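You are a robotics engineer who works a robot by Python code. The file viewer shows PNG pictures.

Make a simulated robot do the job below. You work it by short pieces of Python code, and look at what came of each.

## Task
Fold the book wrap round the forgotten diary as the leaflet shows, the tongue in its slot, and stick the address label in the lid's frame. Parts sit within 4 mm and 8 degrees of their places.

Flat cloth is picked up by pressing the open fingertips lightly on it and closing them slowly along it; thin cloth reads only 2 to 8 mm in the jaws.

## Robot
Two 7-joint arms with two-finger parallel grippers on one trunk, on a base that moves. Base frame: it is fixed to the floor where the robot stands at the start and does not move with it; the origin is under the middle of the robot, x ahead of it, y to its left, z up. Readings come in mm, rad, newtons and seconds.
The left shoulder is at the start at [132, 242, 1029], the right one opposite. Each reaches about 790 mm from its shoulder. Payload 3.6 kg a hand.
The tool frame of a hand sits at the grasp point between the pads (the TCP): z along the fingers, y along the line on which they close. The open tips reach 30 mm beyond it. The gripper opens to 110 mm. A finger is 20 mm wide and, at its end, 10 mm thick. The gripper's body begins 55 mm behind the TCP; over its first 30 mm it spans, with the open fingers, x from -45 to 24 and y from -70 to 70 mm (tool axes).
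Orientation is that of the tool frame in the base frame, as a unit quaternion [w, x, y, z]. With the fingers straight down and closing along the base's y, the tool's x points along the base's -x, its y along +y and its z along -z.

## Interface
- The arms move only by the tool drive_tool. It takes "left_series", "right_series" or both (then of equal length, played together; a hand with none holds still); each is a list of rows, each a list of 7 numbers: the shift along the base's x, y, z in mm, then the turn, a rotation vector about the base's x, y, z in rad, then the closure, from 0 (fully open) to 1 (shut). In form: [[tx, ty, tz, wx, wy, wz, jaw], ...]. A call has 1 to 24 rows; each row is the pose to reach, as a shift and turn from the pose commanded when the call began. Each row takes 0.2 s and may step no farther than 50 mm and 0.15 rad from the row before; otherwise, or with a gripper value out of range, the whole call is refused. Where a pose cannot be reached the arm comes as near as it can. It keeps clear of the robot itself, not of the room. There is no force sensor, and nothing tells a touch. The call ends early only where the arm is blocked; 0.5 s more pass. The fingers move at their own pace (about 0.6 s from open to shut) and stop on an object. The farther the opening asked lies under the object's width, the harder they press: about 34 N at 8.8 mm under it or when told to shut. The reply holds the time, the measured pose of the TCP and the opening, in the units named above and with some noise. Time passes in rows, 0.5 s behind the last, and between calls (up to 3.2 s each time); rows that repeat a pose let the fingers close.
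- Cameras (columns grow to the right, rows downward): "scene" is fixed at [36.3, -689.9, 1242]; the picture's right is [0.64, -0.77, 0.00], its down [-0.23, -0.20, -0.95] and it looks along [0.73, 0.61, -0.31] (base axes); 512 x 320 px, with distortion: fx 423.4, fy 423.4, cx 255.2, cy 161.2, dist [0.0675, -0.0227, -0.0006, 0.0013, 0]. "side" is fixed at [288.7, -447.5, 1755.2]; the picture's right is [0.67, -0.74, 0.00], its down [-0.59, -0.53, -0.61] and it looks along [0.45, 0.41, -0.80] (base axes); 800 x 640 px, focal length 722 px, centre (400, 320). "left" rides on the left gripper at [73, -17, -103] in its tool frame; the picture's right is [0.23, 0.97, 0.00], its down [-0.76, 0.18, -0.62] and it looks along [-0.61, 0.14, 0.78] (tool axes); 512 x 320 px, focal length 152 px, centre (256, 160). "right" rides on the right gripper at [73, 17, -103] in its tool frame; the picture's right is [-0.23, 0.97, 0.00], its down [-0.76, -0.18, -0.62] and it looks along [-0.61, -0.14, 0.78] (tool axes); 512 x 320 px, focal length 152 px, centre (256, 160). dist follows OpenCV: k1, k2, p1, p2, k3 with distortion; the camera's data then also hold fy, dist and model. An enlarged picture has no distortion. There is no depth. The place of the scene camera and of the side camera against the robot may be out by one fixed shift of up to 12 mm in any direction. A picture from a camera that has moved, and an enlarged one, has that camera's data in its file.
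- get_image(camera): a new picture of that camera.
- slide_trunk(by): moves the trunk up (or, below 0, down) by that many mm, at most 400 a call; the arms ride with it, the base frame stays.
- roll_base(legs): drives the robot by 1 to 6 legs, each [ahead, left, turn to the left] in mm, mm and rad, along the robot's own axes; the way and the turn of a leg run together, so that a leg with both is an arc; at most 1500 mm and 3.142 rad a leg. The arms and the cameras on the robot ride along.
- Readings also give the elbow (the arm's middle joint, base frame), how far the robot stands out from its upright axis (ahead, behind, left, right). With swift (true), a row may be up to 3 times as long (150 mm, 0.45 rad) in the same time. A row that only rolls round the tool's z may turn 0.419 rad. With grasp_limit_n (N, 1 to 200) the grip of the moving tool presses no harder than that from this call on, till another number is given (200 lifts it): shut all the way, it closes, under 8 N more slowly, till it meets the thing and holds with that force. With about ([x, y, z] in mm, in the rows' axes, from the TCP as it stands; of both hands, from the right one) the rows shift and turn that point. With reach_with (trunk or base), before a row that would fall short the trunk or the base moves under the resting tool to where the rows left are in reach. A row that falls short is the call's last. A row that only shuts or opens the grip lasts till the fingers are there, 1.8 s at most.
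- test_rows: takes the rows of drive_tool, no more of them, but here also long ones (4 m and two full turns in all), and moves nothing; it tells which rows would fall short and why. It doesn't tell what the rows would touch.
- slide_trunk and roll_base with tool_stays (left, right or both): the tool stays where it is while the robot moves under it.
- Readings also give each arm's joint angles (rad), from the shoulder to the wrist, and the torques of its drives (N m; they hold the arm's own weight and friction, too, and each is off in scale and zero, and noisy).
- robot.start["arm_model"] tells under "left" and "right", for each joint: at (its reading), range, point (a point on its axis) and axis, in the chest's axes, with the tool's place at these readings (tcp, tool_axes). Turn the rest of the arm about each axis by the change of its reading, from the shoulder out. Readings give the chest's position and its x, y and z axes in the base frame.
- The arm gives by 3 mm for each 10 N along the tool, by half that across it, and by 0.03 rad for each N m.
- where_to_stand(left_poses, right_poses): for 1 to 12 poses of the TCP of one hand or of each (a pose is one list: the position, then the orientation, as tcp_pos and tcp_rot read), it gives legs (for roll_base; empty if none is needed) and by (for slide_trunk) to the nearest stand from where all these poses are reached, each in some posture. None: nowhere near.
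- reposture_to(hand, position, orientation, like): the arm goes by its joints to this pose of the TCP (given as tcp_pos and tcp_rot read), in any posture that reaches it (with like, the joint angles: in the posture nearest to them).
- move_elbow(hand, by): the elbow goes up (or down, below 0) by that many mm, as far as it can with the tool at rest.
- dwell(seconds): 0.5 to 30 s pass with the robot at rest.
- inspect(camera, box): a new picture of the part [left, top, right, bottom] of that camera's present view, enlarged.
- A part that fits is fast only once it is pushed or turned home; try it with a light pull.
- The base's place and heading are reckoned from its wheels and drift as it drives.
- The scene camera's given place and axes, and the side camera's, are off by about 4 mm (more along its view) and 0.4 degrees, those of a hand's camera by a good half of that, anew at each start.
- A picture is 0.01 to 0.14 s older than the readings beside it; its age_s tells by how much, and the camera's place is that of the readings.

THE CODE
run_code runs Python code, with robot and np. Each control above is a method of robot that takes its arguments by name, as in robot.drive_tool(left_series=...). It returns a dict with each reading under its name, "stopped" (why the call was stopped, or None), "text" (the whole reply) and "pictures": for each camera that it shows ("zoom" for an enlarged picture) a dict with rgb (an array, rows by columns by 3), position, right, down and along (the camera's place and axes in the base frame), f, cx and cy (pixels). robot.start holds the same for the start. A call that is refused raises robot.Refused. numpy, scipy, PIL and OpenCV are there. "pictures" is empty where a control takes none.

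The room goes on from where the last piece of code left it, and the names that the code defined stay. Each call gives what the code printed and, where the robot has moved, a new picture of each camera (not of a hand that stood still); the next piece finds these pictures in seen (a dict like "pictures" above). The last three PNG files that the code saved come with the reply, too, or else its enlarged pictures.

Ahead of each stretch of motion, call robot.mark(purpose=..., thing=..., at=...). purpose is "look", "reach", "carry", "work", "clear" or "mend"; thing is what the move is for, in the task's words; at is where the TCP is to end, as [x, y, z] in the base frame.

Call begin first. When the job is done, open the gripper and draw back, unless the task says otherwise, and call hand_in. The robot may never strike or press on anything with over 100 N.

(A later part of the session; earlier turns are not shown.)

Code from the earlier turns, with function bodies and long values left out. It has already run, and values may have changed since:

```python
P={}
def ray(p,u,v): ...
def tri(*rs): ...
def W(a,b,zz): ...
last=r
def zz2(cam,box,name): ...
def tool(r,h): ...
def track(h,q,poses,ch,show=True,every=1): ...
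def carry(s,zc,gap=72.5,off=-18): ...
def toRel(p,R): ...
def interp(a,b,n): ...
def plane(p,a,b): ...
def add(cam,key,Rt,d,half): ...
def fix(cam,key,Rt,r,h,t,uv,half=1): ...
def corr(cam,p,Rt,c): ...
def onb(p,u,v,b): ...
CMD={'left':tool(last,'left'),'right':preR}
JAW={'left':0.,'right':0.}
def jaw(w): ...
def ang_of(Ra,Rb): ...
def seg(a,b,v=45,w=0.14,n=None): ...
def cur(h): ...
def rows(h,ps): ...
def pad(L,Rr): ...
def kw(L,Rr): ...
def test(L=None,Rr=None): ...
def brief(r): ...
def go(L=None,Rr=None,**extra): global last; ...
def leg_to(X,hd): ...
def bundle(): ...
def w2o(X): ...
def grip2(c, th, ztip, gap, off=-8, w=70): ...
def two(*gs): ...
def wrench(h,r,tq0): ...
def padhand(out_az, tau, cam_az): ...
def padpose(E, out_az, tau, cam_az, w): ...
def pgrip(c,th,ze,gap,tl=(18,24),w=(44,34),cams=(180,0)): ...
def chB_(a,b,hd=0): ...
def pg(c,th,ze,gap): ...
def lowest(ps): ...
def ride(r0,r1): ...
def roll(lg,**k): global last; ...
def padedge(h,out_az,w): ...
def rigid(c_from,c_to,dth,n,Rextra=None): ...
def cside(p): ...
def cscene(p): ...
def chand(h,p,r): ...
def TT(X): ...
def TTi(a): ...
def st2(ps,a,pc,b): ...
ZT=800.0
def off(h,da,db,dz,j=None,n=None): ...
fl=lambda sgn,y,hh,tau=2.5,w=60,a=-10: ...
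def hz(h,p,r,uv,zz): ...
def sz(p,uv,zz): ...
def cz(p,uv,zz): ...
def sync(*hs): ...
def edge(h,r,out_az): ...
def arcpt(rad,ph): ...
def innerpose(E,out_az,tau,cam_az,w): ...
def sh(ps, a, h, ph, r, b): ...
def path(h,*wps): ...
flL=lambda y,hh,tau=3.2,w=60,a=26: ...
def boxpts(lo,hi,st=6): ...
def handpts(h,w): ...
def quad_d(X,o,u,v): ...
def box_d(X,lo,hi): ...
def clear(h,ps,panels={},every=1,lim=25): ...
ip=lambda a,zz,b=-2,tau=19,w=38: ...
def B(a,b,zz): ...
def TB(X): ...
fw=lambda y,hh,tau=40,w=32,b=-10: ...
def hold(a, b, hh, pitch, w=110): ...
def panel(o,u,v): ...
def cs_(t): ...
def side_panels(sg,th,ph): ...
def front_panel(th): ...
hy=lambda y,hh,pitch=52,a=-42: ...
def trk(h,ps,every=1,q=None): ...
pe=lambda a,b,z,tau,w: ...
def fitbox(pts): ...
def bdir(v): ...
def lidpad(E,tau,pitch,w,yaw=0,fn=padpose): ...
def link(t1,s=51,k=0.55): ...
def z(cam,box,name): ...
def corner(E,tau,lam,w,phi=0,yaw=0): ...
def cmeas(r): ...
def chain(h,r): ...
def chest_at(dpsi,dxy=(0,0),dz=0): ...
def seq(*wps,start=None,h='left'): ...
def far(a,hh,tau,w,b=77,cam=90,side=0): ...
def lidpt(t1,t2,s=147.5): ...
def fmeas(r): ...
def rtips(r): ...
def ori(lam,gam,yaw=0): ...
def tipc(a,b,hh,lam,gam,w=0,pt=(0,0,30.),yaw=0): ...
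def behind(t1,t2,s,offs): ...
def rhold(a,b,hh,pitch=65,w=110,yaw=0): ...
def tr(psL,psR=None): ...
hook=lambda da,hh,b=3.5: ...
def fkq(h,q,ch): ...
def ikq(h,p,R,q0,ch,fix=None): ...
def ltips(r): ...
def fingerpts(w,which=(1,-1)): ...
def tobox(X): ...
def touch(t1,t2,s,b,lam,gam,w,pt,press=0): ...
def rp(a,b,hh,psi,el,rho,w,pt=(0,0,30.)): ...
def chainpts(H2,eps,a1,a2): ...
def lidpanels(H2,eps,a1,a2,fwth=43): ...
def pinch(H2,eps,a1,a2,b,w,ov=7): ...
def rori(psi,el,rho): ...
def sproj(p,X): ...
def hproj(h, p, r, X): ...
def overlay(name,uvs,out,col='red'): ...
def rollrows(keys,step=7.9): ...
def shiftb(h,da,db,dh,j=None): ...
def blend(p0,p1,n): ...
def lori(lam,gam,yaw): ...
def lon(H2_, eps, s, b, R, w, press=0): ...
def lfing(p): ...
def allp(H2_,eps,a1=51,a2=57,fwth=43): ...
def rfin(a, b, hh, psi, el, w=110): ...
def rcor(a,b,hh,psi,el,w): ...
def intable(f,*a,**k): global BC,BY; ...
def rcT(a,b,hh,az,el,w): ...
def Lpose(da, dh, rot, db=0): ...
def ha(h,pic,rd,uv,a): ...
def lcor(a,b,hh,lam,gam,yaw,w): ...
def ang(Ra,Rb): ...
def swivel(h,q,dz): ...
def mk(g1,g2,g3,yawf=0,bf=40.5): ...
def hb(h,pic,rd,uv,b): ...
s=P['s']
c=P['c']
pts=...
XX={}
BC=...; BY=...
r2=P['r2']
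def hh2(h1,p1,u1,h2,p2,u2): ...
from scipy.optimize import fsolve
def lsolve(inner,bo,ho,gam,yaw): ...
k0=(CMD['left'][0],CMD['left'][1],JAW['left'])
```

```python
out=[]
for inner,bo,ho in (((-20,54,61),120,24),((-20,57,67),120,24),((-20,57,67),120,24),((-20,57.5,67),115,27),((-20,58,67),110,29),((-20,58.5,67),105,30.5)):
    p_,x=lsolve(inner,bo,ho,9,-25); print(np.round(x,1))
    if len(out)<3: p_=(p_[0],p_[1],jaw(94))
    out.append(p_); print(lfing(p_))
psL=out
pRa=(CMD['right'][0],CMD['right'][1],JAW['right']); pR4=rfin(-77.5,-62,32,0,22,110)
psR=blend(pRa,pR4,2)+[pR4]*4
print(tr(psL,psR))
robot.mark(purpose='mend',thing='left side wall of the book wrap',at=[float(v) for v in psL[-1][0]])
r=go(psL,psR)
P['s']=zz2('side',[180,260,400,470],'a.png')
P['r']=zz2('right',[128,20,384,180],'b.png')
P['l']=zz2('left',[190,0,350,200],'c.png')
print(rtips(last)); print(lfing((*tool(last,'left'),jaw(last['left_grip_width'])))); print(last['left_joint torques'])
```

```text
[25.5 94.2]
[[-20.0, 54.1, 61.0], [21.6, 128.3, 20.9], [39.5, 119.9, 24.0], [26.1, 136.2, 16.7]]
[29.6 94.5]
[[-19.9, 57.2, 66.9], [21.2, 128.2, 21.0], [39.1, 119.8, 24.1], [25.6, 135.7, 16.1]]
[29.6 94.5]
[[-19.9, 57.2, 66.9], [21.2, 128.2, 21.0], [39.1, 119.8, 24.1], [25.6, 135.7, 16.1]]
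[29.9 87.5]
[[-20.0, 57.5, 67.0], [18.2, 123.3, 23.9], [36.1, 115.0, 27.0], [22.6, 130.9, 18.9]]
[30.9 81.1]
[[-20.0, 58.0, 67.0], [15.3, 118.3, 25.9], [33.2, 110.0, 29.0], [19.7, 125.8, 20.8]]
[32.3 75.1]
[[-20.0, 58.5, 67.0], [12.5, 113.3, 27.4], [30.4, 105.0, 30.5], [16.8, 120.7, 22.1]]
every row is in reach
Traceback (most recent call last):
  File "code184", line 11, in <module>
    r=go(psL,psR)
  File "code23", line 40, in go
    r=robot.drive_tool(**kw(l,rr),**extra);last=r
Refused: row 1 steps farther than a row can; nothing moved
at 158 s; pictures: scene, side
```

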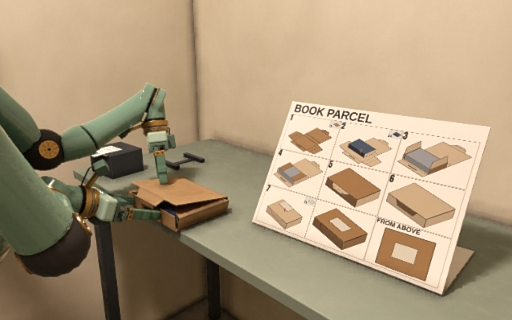

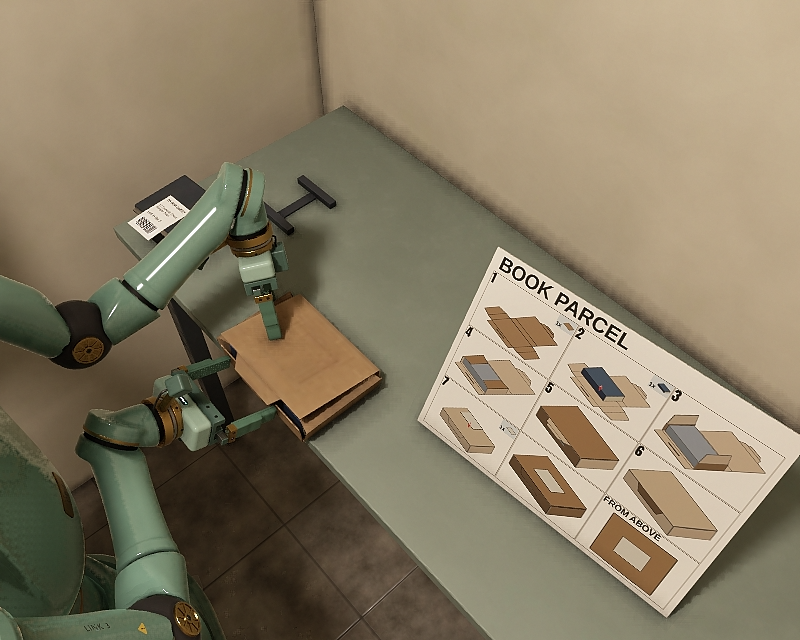

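```python
psL=blend(k0,out[1],3)+out[3:]
for p_ in psL: print(lfing(p_))
psR=blend(pRa,pR4,2)+[pR4]*4
robot.mark(purpose='mend',thing='left side wall of the book wrap',at=[float(v) for v in psL[-1][0]])
r=go(psL,psR)
P['s']=zz2('side',[180,260,400,470],'a.png')
P['r']=zz2('right',[128,20,384,180],'b.png')
P['l']=zz2('left',[190,0,350,200],'c.png')
print(rtips(last)); print(lfing((*tool(last,'left'),jaw(last['left_grip_width'])))); print(last['left_joint torques'])
```

```text
[[-20.1, 50.9, 58.6], [21.6, 127.1, 22.7], [39.4, 118.2, 24.5], [26.0, 135.2, 18.9]]
[[-20.0, 53.9, 62.7], [21.4, 127.7, 21.7], [39.2, 119.0, 24.2], [25.8, 135.6, 17.4]]
[[-19.9, 57.2, 66.9], [21.2, 128.2, 21.0], [39.1, 119.8, 24.1], [25.6, 135.7, 16.1]]
[[-20.0, 57.5, 67.0], [18.2, 123.3, 23.9], [36.1, 115.0, 27.0], [22.6, 130.9, 18.9]]
[[-20.0, 58.0, 67.0], [15.3, 118.3, 25.9], [33.2, 110.0, 29.0], [19.7, 125.8, 20.8]]
[[-20.0, 58.5, 67.0], [12.5, 113.3, 27.4], [30.4, 105.0, 30.5], [16.8, 120.7, 22.1]]
left tcp [-37.84  55.06 874.4 ] dev [ 0.39 -0.18  0.61] rot dev 0.4 w 75.1 [ 0.58 -0.11  0.37  1.5   2.23  2.81  1.48] elb [-296.35  115.76  967.5 ]
right tcp [-156.52  -43.57  835.1 ] dev [ 0.16 -0.06  1.13] rot dev 0.7 w 110.0 [ 0.54  0.05 -1.54  1.55 -0.28 -1.57 -1.16] elb [-420.04 -313.97  950.9 ]
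[[-77.55 -57.19 833.41]
 [-77.58 -67.18 833.5 ]
 [-77.15  52.81 832.39]
 [-77.12  62.81 832.29]]
[[-19.6, 58.4, 67.2], [13.1, 113.5, 28.1], [31.0, 105.1, 31.2], [17.5, 120.8, 22.9]]
[12.7, -0.58, -2.69, 2.78, 0.59, 0.54, 0.05]
at 160 s; pictures: scene, right, left, side, a.png, b.png, c.png
```

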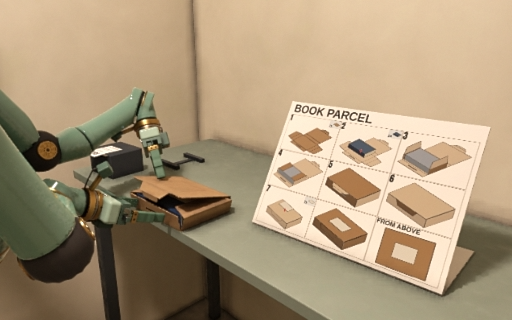

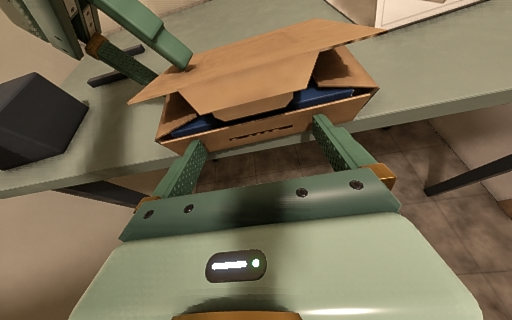

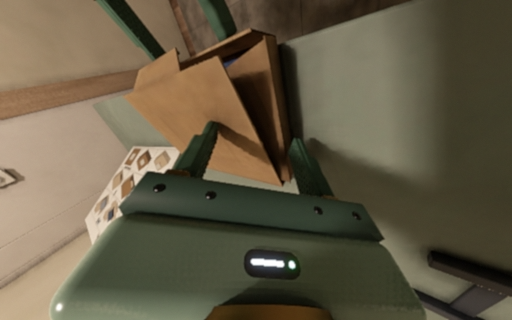

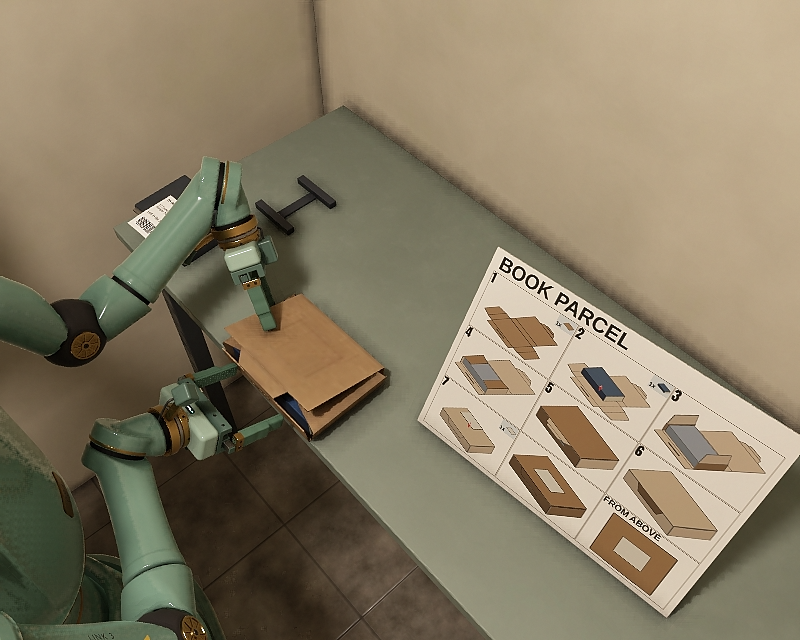

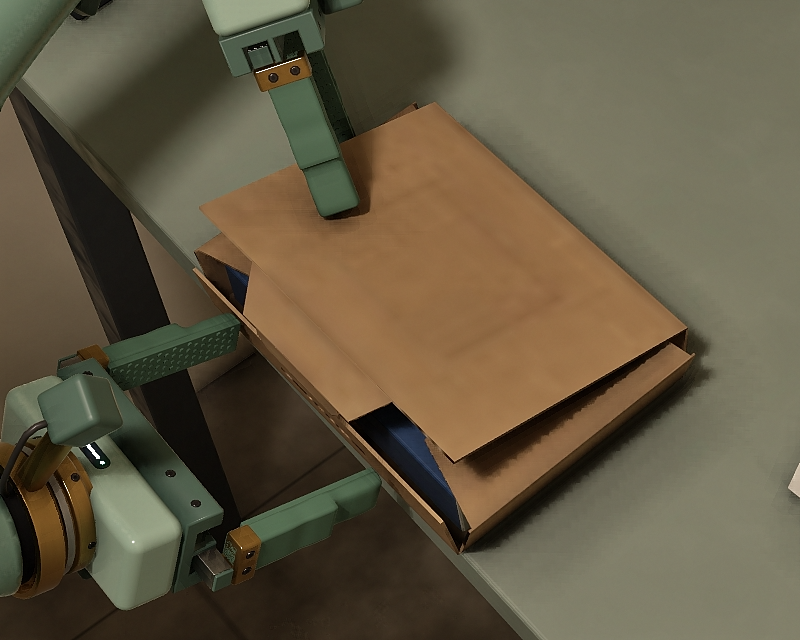

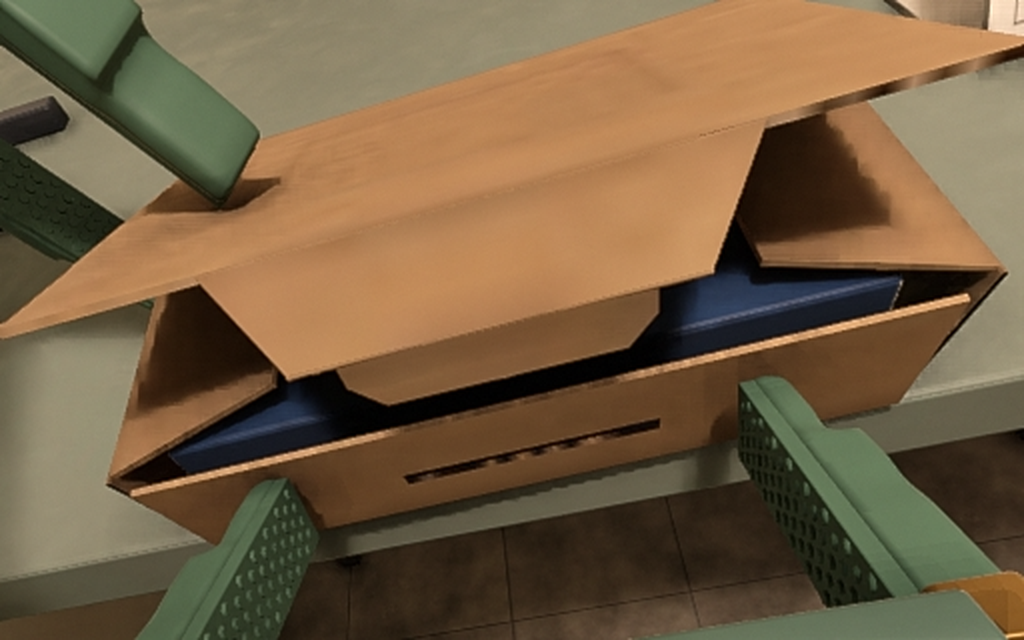

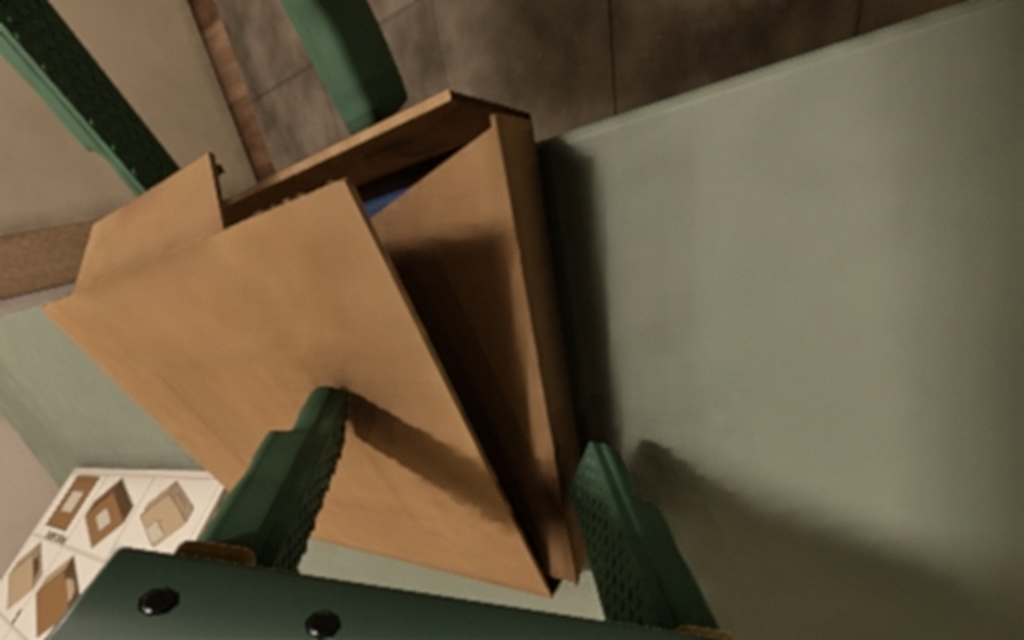

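```python
P['c']=zz2('scene',[120,160,240,240],'a.png')
P['s2']=zz2('side',[215,280,400,450],'b.png')
```

```text
at 160 s; pictures: a.png, b.png
```

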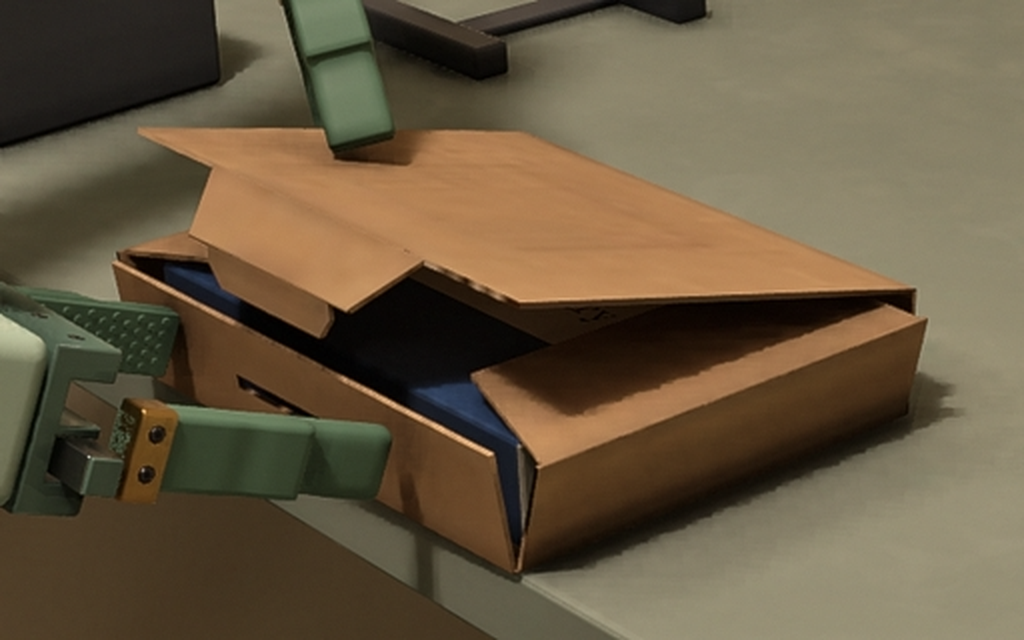

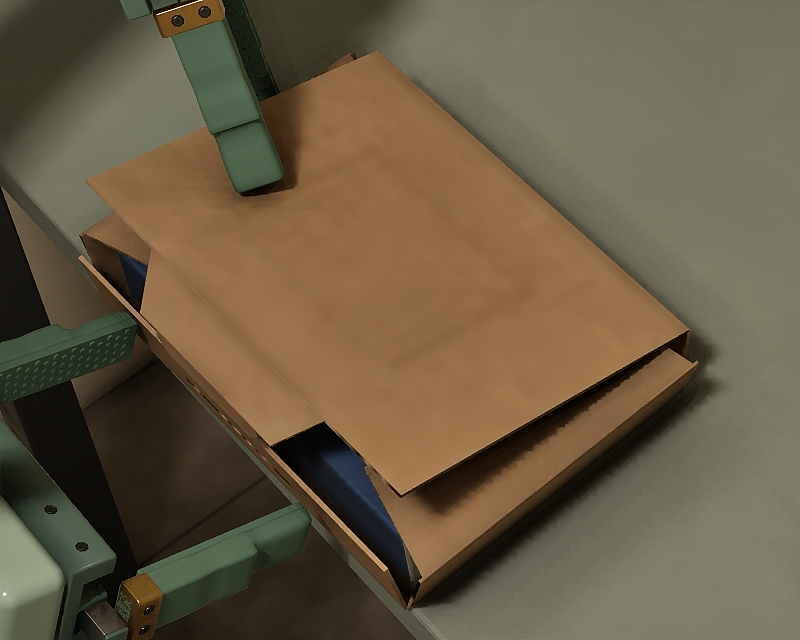

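```python
s=P['s'];c=P['c'];rr=P['r']
pts={'FRbase':((461,553),(517,573)),'fwR':((444,522),(492,453)),'fwL':((193,268),(112,263)),'H2R':((687,327),(916,290)),'lidR':((454,463),(520,303)),'lidL':((199,207),(138,129)),'rwF':((468,532),(538,467)),'rwB':((695,354),(928,318)),'lwF':((194,251),(117,252)),'flapR':((392,402),(424,262)),'kneeR':((348,422),(349,312))}
XX={}
for k,(u,v) in pts.items():
    X,e=st2(s,u,c,v); XX[k]=X
H2L=sz(s,(435,102),840.8)
BC,BY=fitbox([(XX['FRbase'],(-72.5,-100)),(XX['fwR'],(-80,-100)),(XX['fwL'],(-80,99.5)),(XX['H2R'],(76,-100)),(H2L,(76,99.5))])
print(BC,BY)
for k,X in XX.items(): print(k,X,TB(X))
print('H2L',TB(H2L),'lwB',TB(sz(s,(414,103),836)))
print(rtips(last)); print(lfing((*tool(last,'left'),jaw(last['left_grip_width']))))
print('lwF',hh2('right',rr,(107,485),'left',P['l'],(494,114)))
print('fwL',hh2('right',rr,(132,494),'left',P['l'],(450,91)))
```

```text
res [[1.3, 0.3], [-0.5, 0.6], [-0.1, -0.8], [-0.8, -0.9], [-0.0, 0.8]]
[-41.79 -45.82] 1.2563205663109305
FRbase [-113.4  -147.7   800.86] [ -73.83 -100.29  800.86]
fwR [-119.12 -148.13  839.46] [ -79.56 -100.59  839.46]
fwL [-123.87   52.66  837.68] [-79.9  100.25 837.68]
H2R [  37.16 -143.24  839.7 ] [ 76.8  -99.12 839.7 ]
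lidR [-107.42 -147.81  880.08] [ -67.85 -100.53  880.08]
lidL [-111.36   51.66  879.19] [-67.41  98.98 879.19]
rwF [-112.75 -158.96  836.83] [ -73.43 -111.56  836.83]
rwB [  30.88 -156.03  836.32] [  70.23 -111.77  836.32]
lwF [-117.31   61.77  836.84] [-73.15 109.23 836.84]
flapR [-108.41 -102.47  879.05] [-67.84 -55.18 879.05]
kneeR [-126.13  -89.73  865.33] [-85.29 -42.05 865.33]
H2L [ 75.99  98.75 840.8 ] lwB [ 69.47 109.38 836.  ]
[[-85.09 -51.35 833.41]
 [-85.45 -61.34 833.5 ]
 [-81.17  58.58 832.39]
 [-80.81  68.57 832.29]]
[[-23.5, 62.3, 67.2], [11.0, 116.3, 28.1], [28.6, 107.4, 31.2], [15.6, 123.5, 22.9]]
lwF (array([-75.6, 108.5,  37.4]), np.float64(1.5))
fwL (array([-82.3,  98.9,  38.7]), np.float64(1.2))
at 160 s; pictures: none, as the robot has not moved
```

```python
BC=BC+1.6*np.array([-np.cos(np.radians(BY)),-np.sin(np.radians(BY))])
k0=(CMD['left'][0],CMD['left'][1],JAW['left']); print(lfing(k0))
out=[]
for inner,bo,ho in (((-24,62,65),103,31.5),((-26.5,62,63),98.5,32),((-29,62,61),94,32)):
    p_,x=lsolve(inner,bo,ho,10,-26.5); print(np.round(x,1),lfing(p_)); out.append(p_)
print(tr(out)); trk('left',out,1)
robot.mark(purpose='mend',thing='left side wall of the book wrap',at=[float(v) for v in out[-1][0]])
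r=go(out,None)
P['s']=zz2('side',[180,260,400,470],'a.png')
P['r']=zz2('right',[128,20,384,180],'b.png')
P['c']=zz2('scene',[120,160,240,240],'c.png')
print(rtips(last)); print(lfing((*tool(last,'left'),jaw(last['left_grip_width'])))); print(last['left_joint torques'])
```

```text
[[-22.3, 62.4, 67.0], [12.0, 116.2, 27.4], [29.6, 107.3, 30.5], [16.5, 123.4, 22.1]]
[32.5 69.8] [[-24.0, 62.0, 65.0], [8.1, 111.8, 28.0], [25.7, 103.0, 31.5], [12.7, 118.9, 22.7]]
[33.1 64. ] [[-26.5, 62.0, 63.0], [2.9, 107.3, 28.5], [20.5, 98.5, 32.0], [7.5, 114.4, 23.1]]
[34.2 58.6] [[-29.0, 62.0, 61.0], [-2.3, 102.8, 28.5], [15.4, 94.0, 32.0], [2.3, 109.7, 23.0]]
every row is in reach
l 0 err 0.0 [ 0.57 -0.14  0.39  1.51  2.24  2.78  1.48] elb [-301.61  110.78  967.37] wr [ -23.02  157.41 1030.93]
l 1 err 0.0 [ 0.56 -0.14  0.39  1.52  2.24  2.79  1.48] elb [-304.54  110.5   965.77] wr [ -25.81  156.77 1028.95]
l 2 err 0.0 [ 0.55 -0.14  0.39  1.52  2.25  2.8   1.47] elb [-306.8   110.82  964.44] wr [ -27.68  157.5  1025.62]
left tcp [-48.01  49.23 871.2 ] dev [0.6  0.15 0.28] rot dev 0.4 w 58.6 [ 0.55 -0.14  0.39  1.53  2.25  2.81  1.47] elb [-305.68  110.52  964.8 ]
right tcp [-156.47  -44.07  834.8 ] dev [ 0.21 -0.55  0.83] rot dev 0.7 w 110.0 [ 0.54  0.05 -1.54  1.55 -0.28 -1.57 -1.16] elb [-420.04 -313.97  950.9 ]
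[[-83.36 -51.8  833.17]
 [-83.7  -61.79 833.27]
 [-79.62  58.13 832.03]
 [-79.28  68.13 831.92]]
[[-28.2, 62.0, 61.2], [-1.6, 103.0, 28.8], [16.1, 94.3, 32.3], [2.9, 110.0, 23.3]]
[13.41, -2.6, -3.09, 2.71, 0.93, 0.8, -0.08]
at 161 s; pictures: scene, left, side, a.png, b.png, c.png
```

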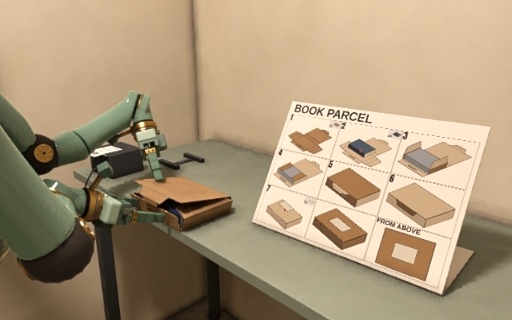

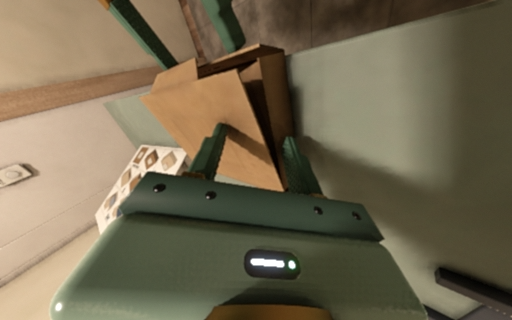

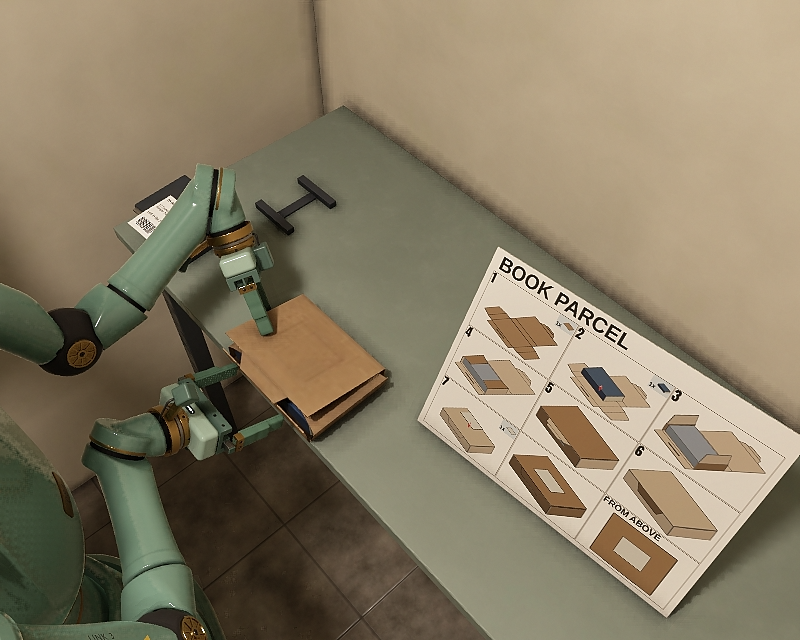

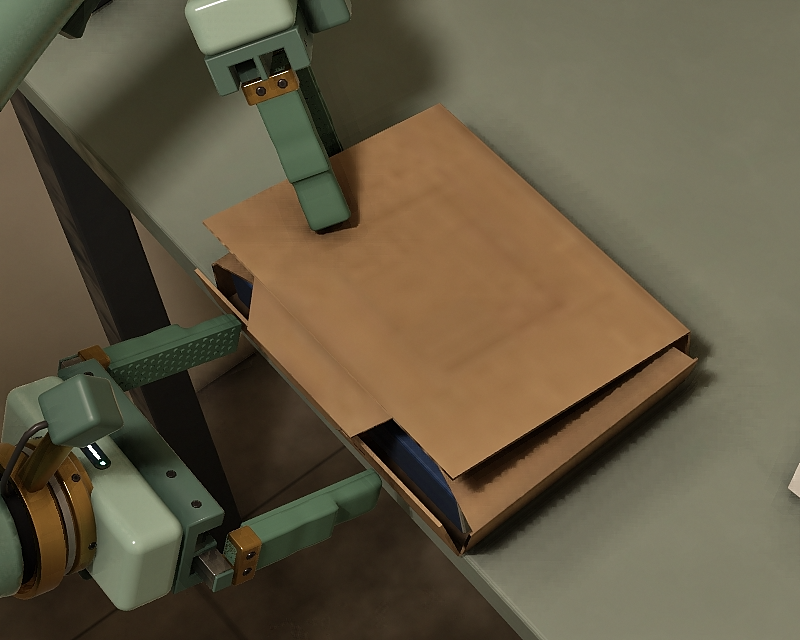

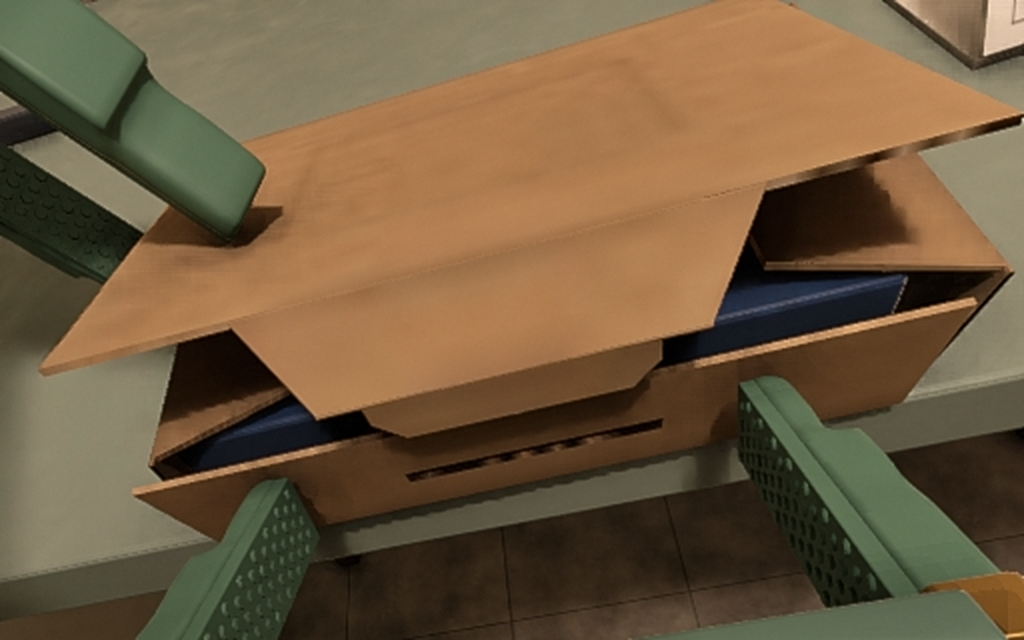

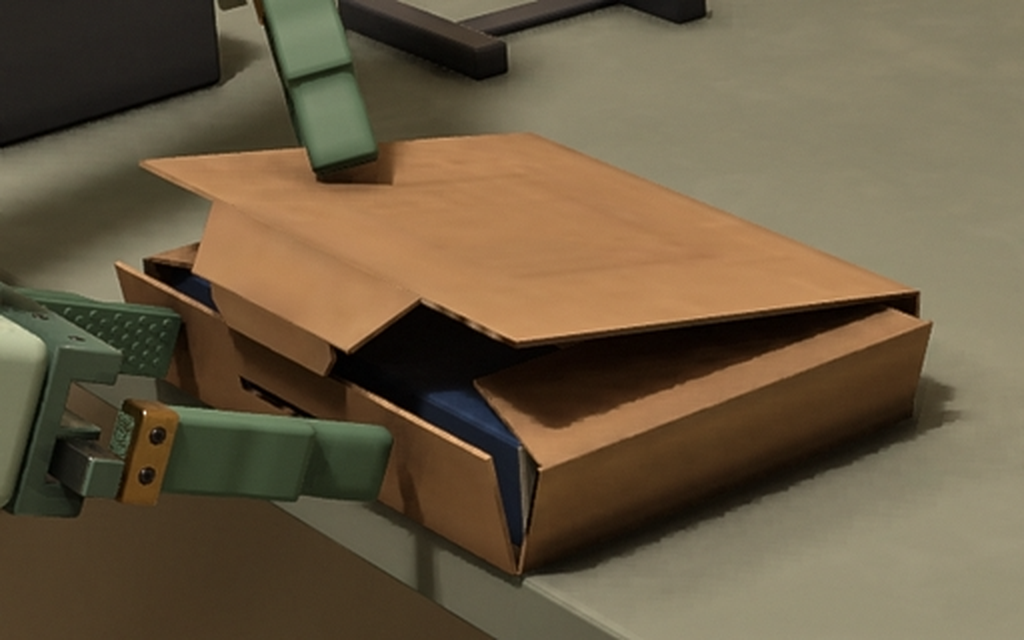

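```python
s=P['s'];c=P['c'];rr=P['r']
pts={'FRbase':((463,554),(520,575)),'fwR':((443,524),(489,456)),'fwL':((195,269),(114,263)),'H2R':((690,332),(919,293)),'lidR':((453,477),(516,342)),'lidL':((203,222),(139,161)),'rwF':((471,534),(541,470)),'rwB':((698,358),(933,322)),'lwF':((212,262),(142,260)),'flapR':((391,418),(421,300)),'kneeR':((350,437),(349,352))}
XX={}
for k,(u,v) in pts.items():
    X,e=st2(s,u,c,v); XX[k]=X
H2L=sz(s,(439,104),840.8)
BC,BY=fitbox([(XX['FRbase'],(-72.4,-100)),(XX['fwR'],(-80,-100)),(XX['fwL'],(-80,99.5)),(XX['H2R'],(78,-100)),(H2L,(78,99.5)),(XX['rwF'],(-71.7,-111.6)),(XX['rwB'],(71.7,-111.6))])
print(BC,BY)
for k,X in XX.items(): print(k,X,TB(X))
print('H2L',TB(H2L))
print(rtips(last)); print(lfing((*tool(last,'left'),jaw(last['left_grip_width']))))
print('table edge',[cz(c,u,800) for u in ((528,582),(400,530),(290,500))])
```

```text
res [[-0.6, -0.2], [-1.1, -0.5], [-0.3, -0.6], [0.9, -0.1], [1.2, 0.9], [-0.2, 0.0], [0.1, 0.4]]
[-42.58 -47.64] 0.8229732508883405
FRbase [-112.93 -148.51  800.38] [-71.79 -99.84 800.38]
fwR [-120.09 -148.32  838.95] [-78.94 -99.55 838.95]
fwL [-123.69   51.31  838.02] [-79.68 100.11 838.02]
H2R [  35.95 -146.45  840.05] [ 77.1  -99.92 840.05]
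lidR [-109.21 -147.51  869.05] [-68.05 -98.9  869.05]
lidL [-112.59   50.1   869.33] [-68.6   98.74 869.33]
rwF [-112.43 -160.3   836.29] [ -71.45 -111.64  836.29]
rwB [  30.62 -158.56  835.87] [  71.6  -111.95  835.87]
lwF [-114.66   50.16  836.75] [-70.67  98.83 836.75]
flapR [-110.9 -103.2  868.5] [-69.11 -54.57 868.5 ]
kneeR [-127.37  -90.22  853.67] [-85.38 -41.35 853.67]
H2L [ 76.77  98.59 840.8 ]
[[-83.75 -50.63 833.17]
 [-84.01 -60.62 833.27]
 [-80.84  59.33 832.03]
 [-80.57  69.33 831.92]]
[[-29.4, 63.6, 61.2], [-3.2, 104.8, 28.8], [14.6, 96.2, 32.3], [1.3, 111.8, 23.3]]
table edge [array([-113.53, -152.7 ,  800.  ]), array([-121.34, -100.97,  800.  ]), array([-133.57,  -62.21,  800.  ])]
at 161 s; pictures: none, as the robot has not moved
```

```python
def lsolve2(ai,hi,bo,ho,gam,yaw,w):
    def f(x):
        R=lori(x[0],gam,yaw); p=W(*B(ai,x[1],ZT+hi))-R@np.array([10,-w/2,30.])
        Q=tobox(np.array([p+R@np.array([-10,w/2,30.])]))[0]; return [Q[1]-bo,Q[2]-ho]
    x=fsolve(f,[25,60]); return lcor(ai,x[1],hi,x[0],gam,yaw,w),x
k0=(CMD['left'][0],CMD['left'][1],JAW['left']); print(lfing(k0)); wL=110*(1-JAW['left'])
out=[]
for ai,hi,bo,ho,g in ((-30.5,58,96.3,31,9.5),(-31,53,96.8,28.5,8.5),(-32,46,97.5,25,7),(-33,40,98,21,6),(-35.5,37,98,18.5,6),(-38,35,98,16.5,6)):
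    p_,x=lsolve2(ai,hi,bo,ho,g,-26.5,wL); print(np.round(x,1),lfing(p_)); out.append(p_)
pRa=(CMD['right'][0],CMD['right'][1],JAW['right']); pR5=rfin(-75.5,-61.5,32,0,22,110)
psR=blend(pRa,pR5,2)+[pR5]*4
print(tr(out,psR)); trk('left',out,5)
robot.mark(purpose='work',thing='lid of the book wrap',at=[float(v) for v in out[-1][0]])
r=go(out,psR)
P['s']=zz2('side',[180,260,400,470],'a.png')
P['r']=zz2('right',[128,40,384,200],'b.png')
P['c']=zz2('scene',[120,160,240,240],'c.png')
print(rtips(last)); print(lfing((*tool(last,'left'),jaw(last['left_grip_width'])))); print(last['left_joint torques'])
```

```text
[[-30.2, 63.6, 61.0], [-3.8, 104.6, 28.5], [13.9, 95.9, 32.0], [0.7, 111.6, 23.0]]
[31.6 62.7] [[-30.5, 62.7, 58.0], [-3.7, 105.1, 27.7], [14.0, 96.3, 31.0], [0.9, 112.3, 22.5]]
[28.3 61.3] [[-31.0, 61.3, 53.0], [-4.3, 105.6, 25.5], [13.4, 96.8, 28.5], [0.3, 113.2, 20.9]]
[23.8 59.7] [[-32.0, 59.7, 46.0], [-5.5, 106.4, 22.6], [12.3, 97.5, 25.0], [-1.0, 114.3, 18.6]]
[21.2 59. ] [[-33.0, 59.0, 40.0], [-6.6, 106.9, 18.9], [11.2, 98.0, 21.0], [-2.1, 115.0, 15.3]]
[20.7 58.8] [[-35.5, 58.8, 37.0], [-9.1, 106.9, 16.4], [8.7, 98.0, 18.5], [-4.6, 115.1, 12.9]]
[20.7 58.8] [[-38.0, 58.8, 35.0], [-11.6, 106.9, 14.4], [6.2, 98.0, 16.5], [-7.1, 115.1, 10.9]]
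every row is in reach
l 0 err 0.0 [ 0.55 -0.15  0.38  1.54  2.22  2.78  1.48] elb [-308.82  106.6   964.43] wr [ -29.87  149.14 1029.26]
l 5 err 0.0 [ 0.51 -0.23  0.32  1.59  2.09  2.64  1.59] elb [-325.55   83.58  962.69] wr [ -45.31  109.95 1030.44]
left tcp [-55.55  42.16 859.4 ] dev [2.11 0.82 5.74] rot dev 0.2 w 58.3 [ 0.51 -0.2   0.29  1.6   2.1   2.67  1.6 ] elb [-319.7    91.75  961.9 ]
right tcp [-151.21  -50.59  835.1 ] dev [-1.59  0.1   1.13] rot dev 1.0 w 110.0 [ 0.56  0.08 -1.54  1.56 -0.27 -1.53 -1.18] elb [-417.14 -322.93  951.4 ]
[[-77.44 -56.59 833.48]
 [-77.5  -66.59 833.6 ]
 [-76.79  53.4  832.14]
 [-76.73  63.4  832.02]]
[[-35.7, 59.6, 40.7], [-9.6, 107.5, 20.2], [8.3, 98.7, 22.3], [-5.1, 115.7, 16.7]]
[5.88, -2.17, -2.49, 0.96, -0.23, -0.09, -0.18]
at 162 s; pictures: scene, right, left, side, a.png, b.png, c.png
```

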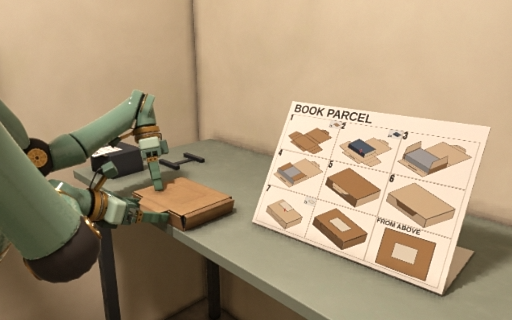

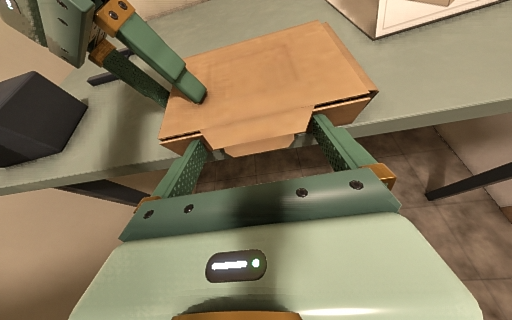

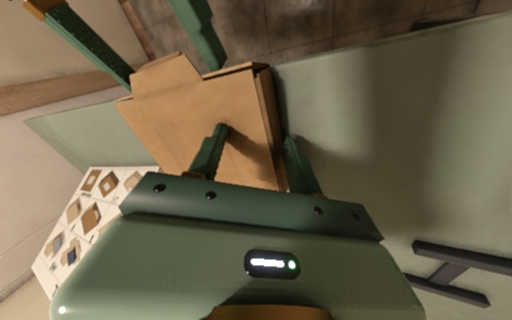

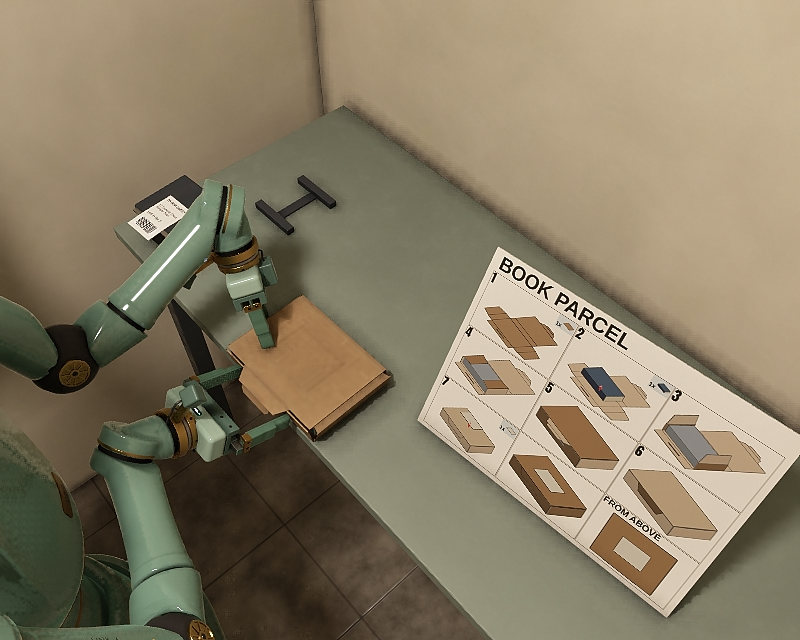

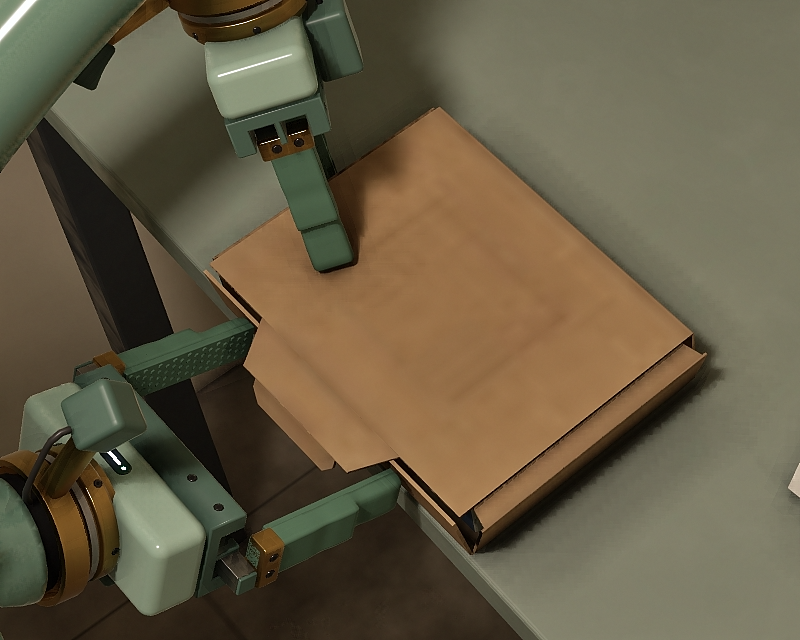

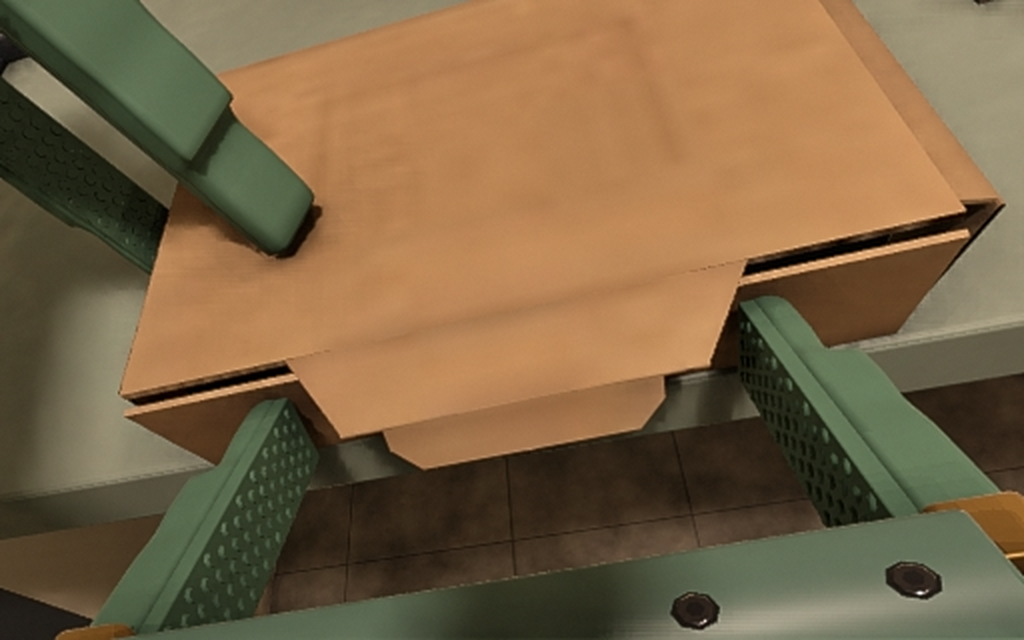

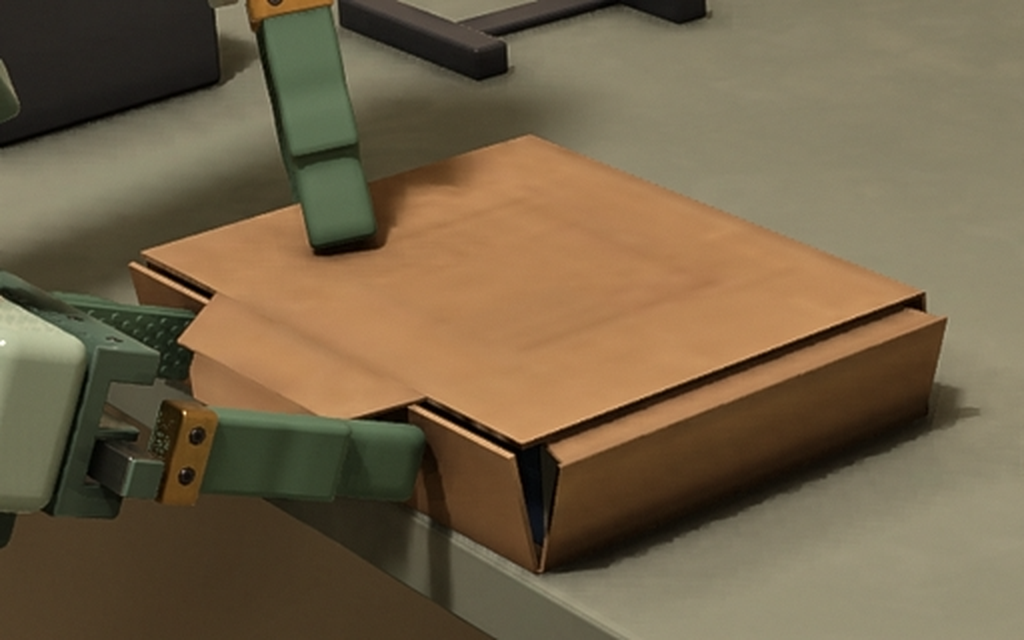

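```python
s=P['s'];c=P['c'];rr=P['r']
pts={'FRbase':((474,554),(540,574)),'fwR':((457,525),(513,457)),'fwL':((204,271),(128,264)),'H2R':((693,334),(925,293)),'lidR':((458,517),(523,444)),'lidL':((212,262),(141,252)),'rwF':((484,532),(561,464)),'rwB':((707,354),(947,319)),'flapR':((399,457),(425,399)),'flapL':((262,319),(217,293)),'kneeL':((244,367),(178,343))}
XX={}
for k,(u,v) in pts.items():
    X,e=st2(s,u,c,v); XX[k]=X; print(k,e)
H2L=sz(s,(440,108),840.8)
BC,BY=fitbox([(XX['FRbase'],(-72.2,-100)),(XX['fwR'],(-78,-100)),(XX['fwL'],(-78,99.5)),(XX['H2R'],(75,-100)),(H2L,(75,99.5)),(XX['rwF'],(-71.7,-112)),(XX['rwB'],(71.7,-112))])
print(BC,BY)
for k,X in XX.items(): print(k,X,TB(X))
print('H2L',TB(H2L))
for k,(u,v) in {'kneeR':((346,472),(711,365)),'kneeL':((244,367),(341,438)),'endR':((322,469),(642,429)),'endL':((256,403),(425,468)),'flapR':((399,457),(745,260)),'flapL':((262,319),(286,359))}.items():
    X,e=sh(s,u,'right',rr,last,v); print('h',k,TB(X),e)
print(rtips(last)); print(lfing((*tool(last,'left'),jaw(last['left_grip_width']))))
```

```text
FRbase 0.1
fwR 0.4
fwL 0.2
H2R 0.2
lidR 0.6
lidL 0.5
rwF 0.1
rwB 0.1
flapR 0.0
flapL 0.1
kneeL 0.1
res [[-0.6, -0.3], [0.1, 0.3], [0.1, -0.5], [1.4, 0.3], [0.5, 1.5], [-0.7, -0.4], [-0.8, -0.9]]
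[-40.22 -50.57] 1.6115673045700099
FRbase [-108.99 -152.25  800.63] [-71.6  -99.7  800.63]
fwR [-115.51 -152.99  838.72] [ -78.14 -100.26  838.72]
fwL [-121.09   47.17  838.14] [-78.09  99.98 838.14]
H2R [  36.12 -148.76  840.69] [  73.55 -100.3   840.69]
lidR [-112.44 -151.8   841.16] [-75.04 -99.15 841.16]
lidL [-115.82   47.58  840.53] [-72.8  100.24 840.53]
rwF [-108.  -164.1  837.9] [ -70.95 -111.58  837.9 ]
rwB [  35.43 -159.64  835.73] [  72.55 -111.15  835.73]
flapR [-113.65 -106.77  840.22] [-74.97 -54.11 840.22]
flapL [-116.6     1.48  840.81] [-74.89  54.18 840.81]
kneeL [-138.05  -12.32  835.3 ] [-96.72  40.99 835.3 ]
H2L [ 74.48  98.01 840.8 ]
h kneeR [-97.56 -40.27 833.29] 1.3
h kneeL [-94.86  45.89 828.27] 0.3
h endR [-102.    -24.18  820.64] 1.6
h endL [-101.73   28.7   820.03] 0.9
h flapR [-74.98 -53.49 837.92] 0.8
h flapL [-73.74  57.35 836.66] 0.3
[[-80.49 -52.53 833.48]
 [-80.68 -62.52 833.6 ]
 [-78.33  57.45 832.14]
 [-78.13  67.44 832.02]]
[[-37.2, 63.1, 40.7], [-10.4, 110.6, 20.2], [7.3, 101.6, 22.3], [-5.8, 118.8, 16.7]]
at 162 s; pictures: none, as the robot has not moved
```

```python
pRa=(CMD['right'][0],CMD['right'][1],JAW['right']); pR6=rfin(-72.0,-61.5,32,0,22,110)
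psR=blend(pRa,pR6,3)
robot.mark(purpose='work',thing='front wall of the book wrap',at=[float(v) for v in pR6[0]])
r=go(None,psR)
P['s']=zz2('side',[180,260,400,470],'a.png')
P['r']=zz2('right',[128,40,384,200],'b.png')
P['c']=zz2('scene',[120,160,240,240],'c.png')
print(rtips(last)); print(lfing((*tool(last,'left'),jaw(last['left_grip_width'])))); print(last['left_joint torques'])
```

```text
left tcp [-56.03  41.91 858.9 ] dev [1.63 0.57 5.24] rot dev 0.4 w 58.5 [ 0.51 -0.21  0.29  1.6   2.1   2.67  1.6 ] elb [-321.57   90.26  958.9 ]
right tcp [-148.35  -53.02  834.4 ] dev [-4.65  1.97  0.43] rot dev 0.8 w 110.1 [ 0.58  0.09 -1.55  1.57 -0.26 -1.51 -1.19] elb [-412.05 -328.65  955.3 ]
[[-76.57 -54.44 832.43]
 [-76.56 -64.44 832.5 ]
 [-76.67  55.66 831.7 ]
 [-76.68  65.66 831.63]]
[[-37.6, 62.6, 40.3], [-10.9, 110.4, 19.6], [6.8, 101.4, 21.7], [-6.3, 118.6, 16.1]]
[7.41, -2.55, -2.29, 0.84, -0.47, -0.47, -0.08]
at 163 s; pictures: scene, right, side, a.png, b.png, c.png
```

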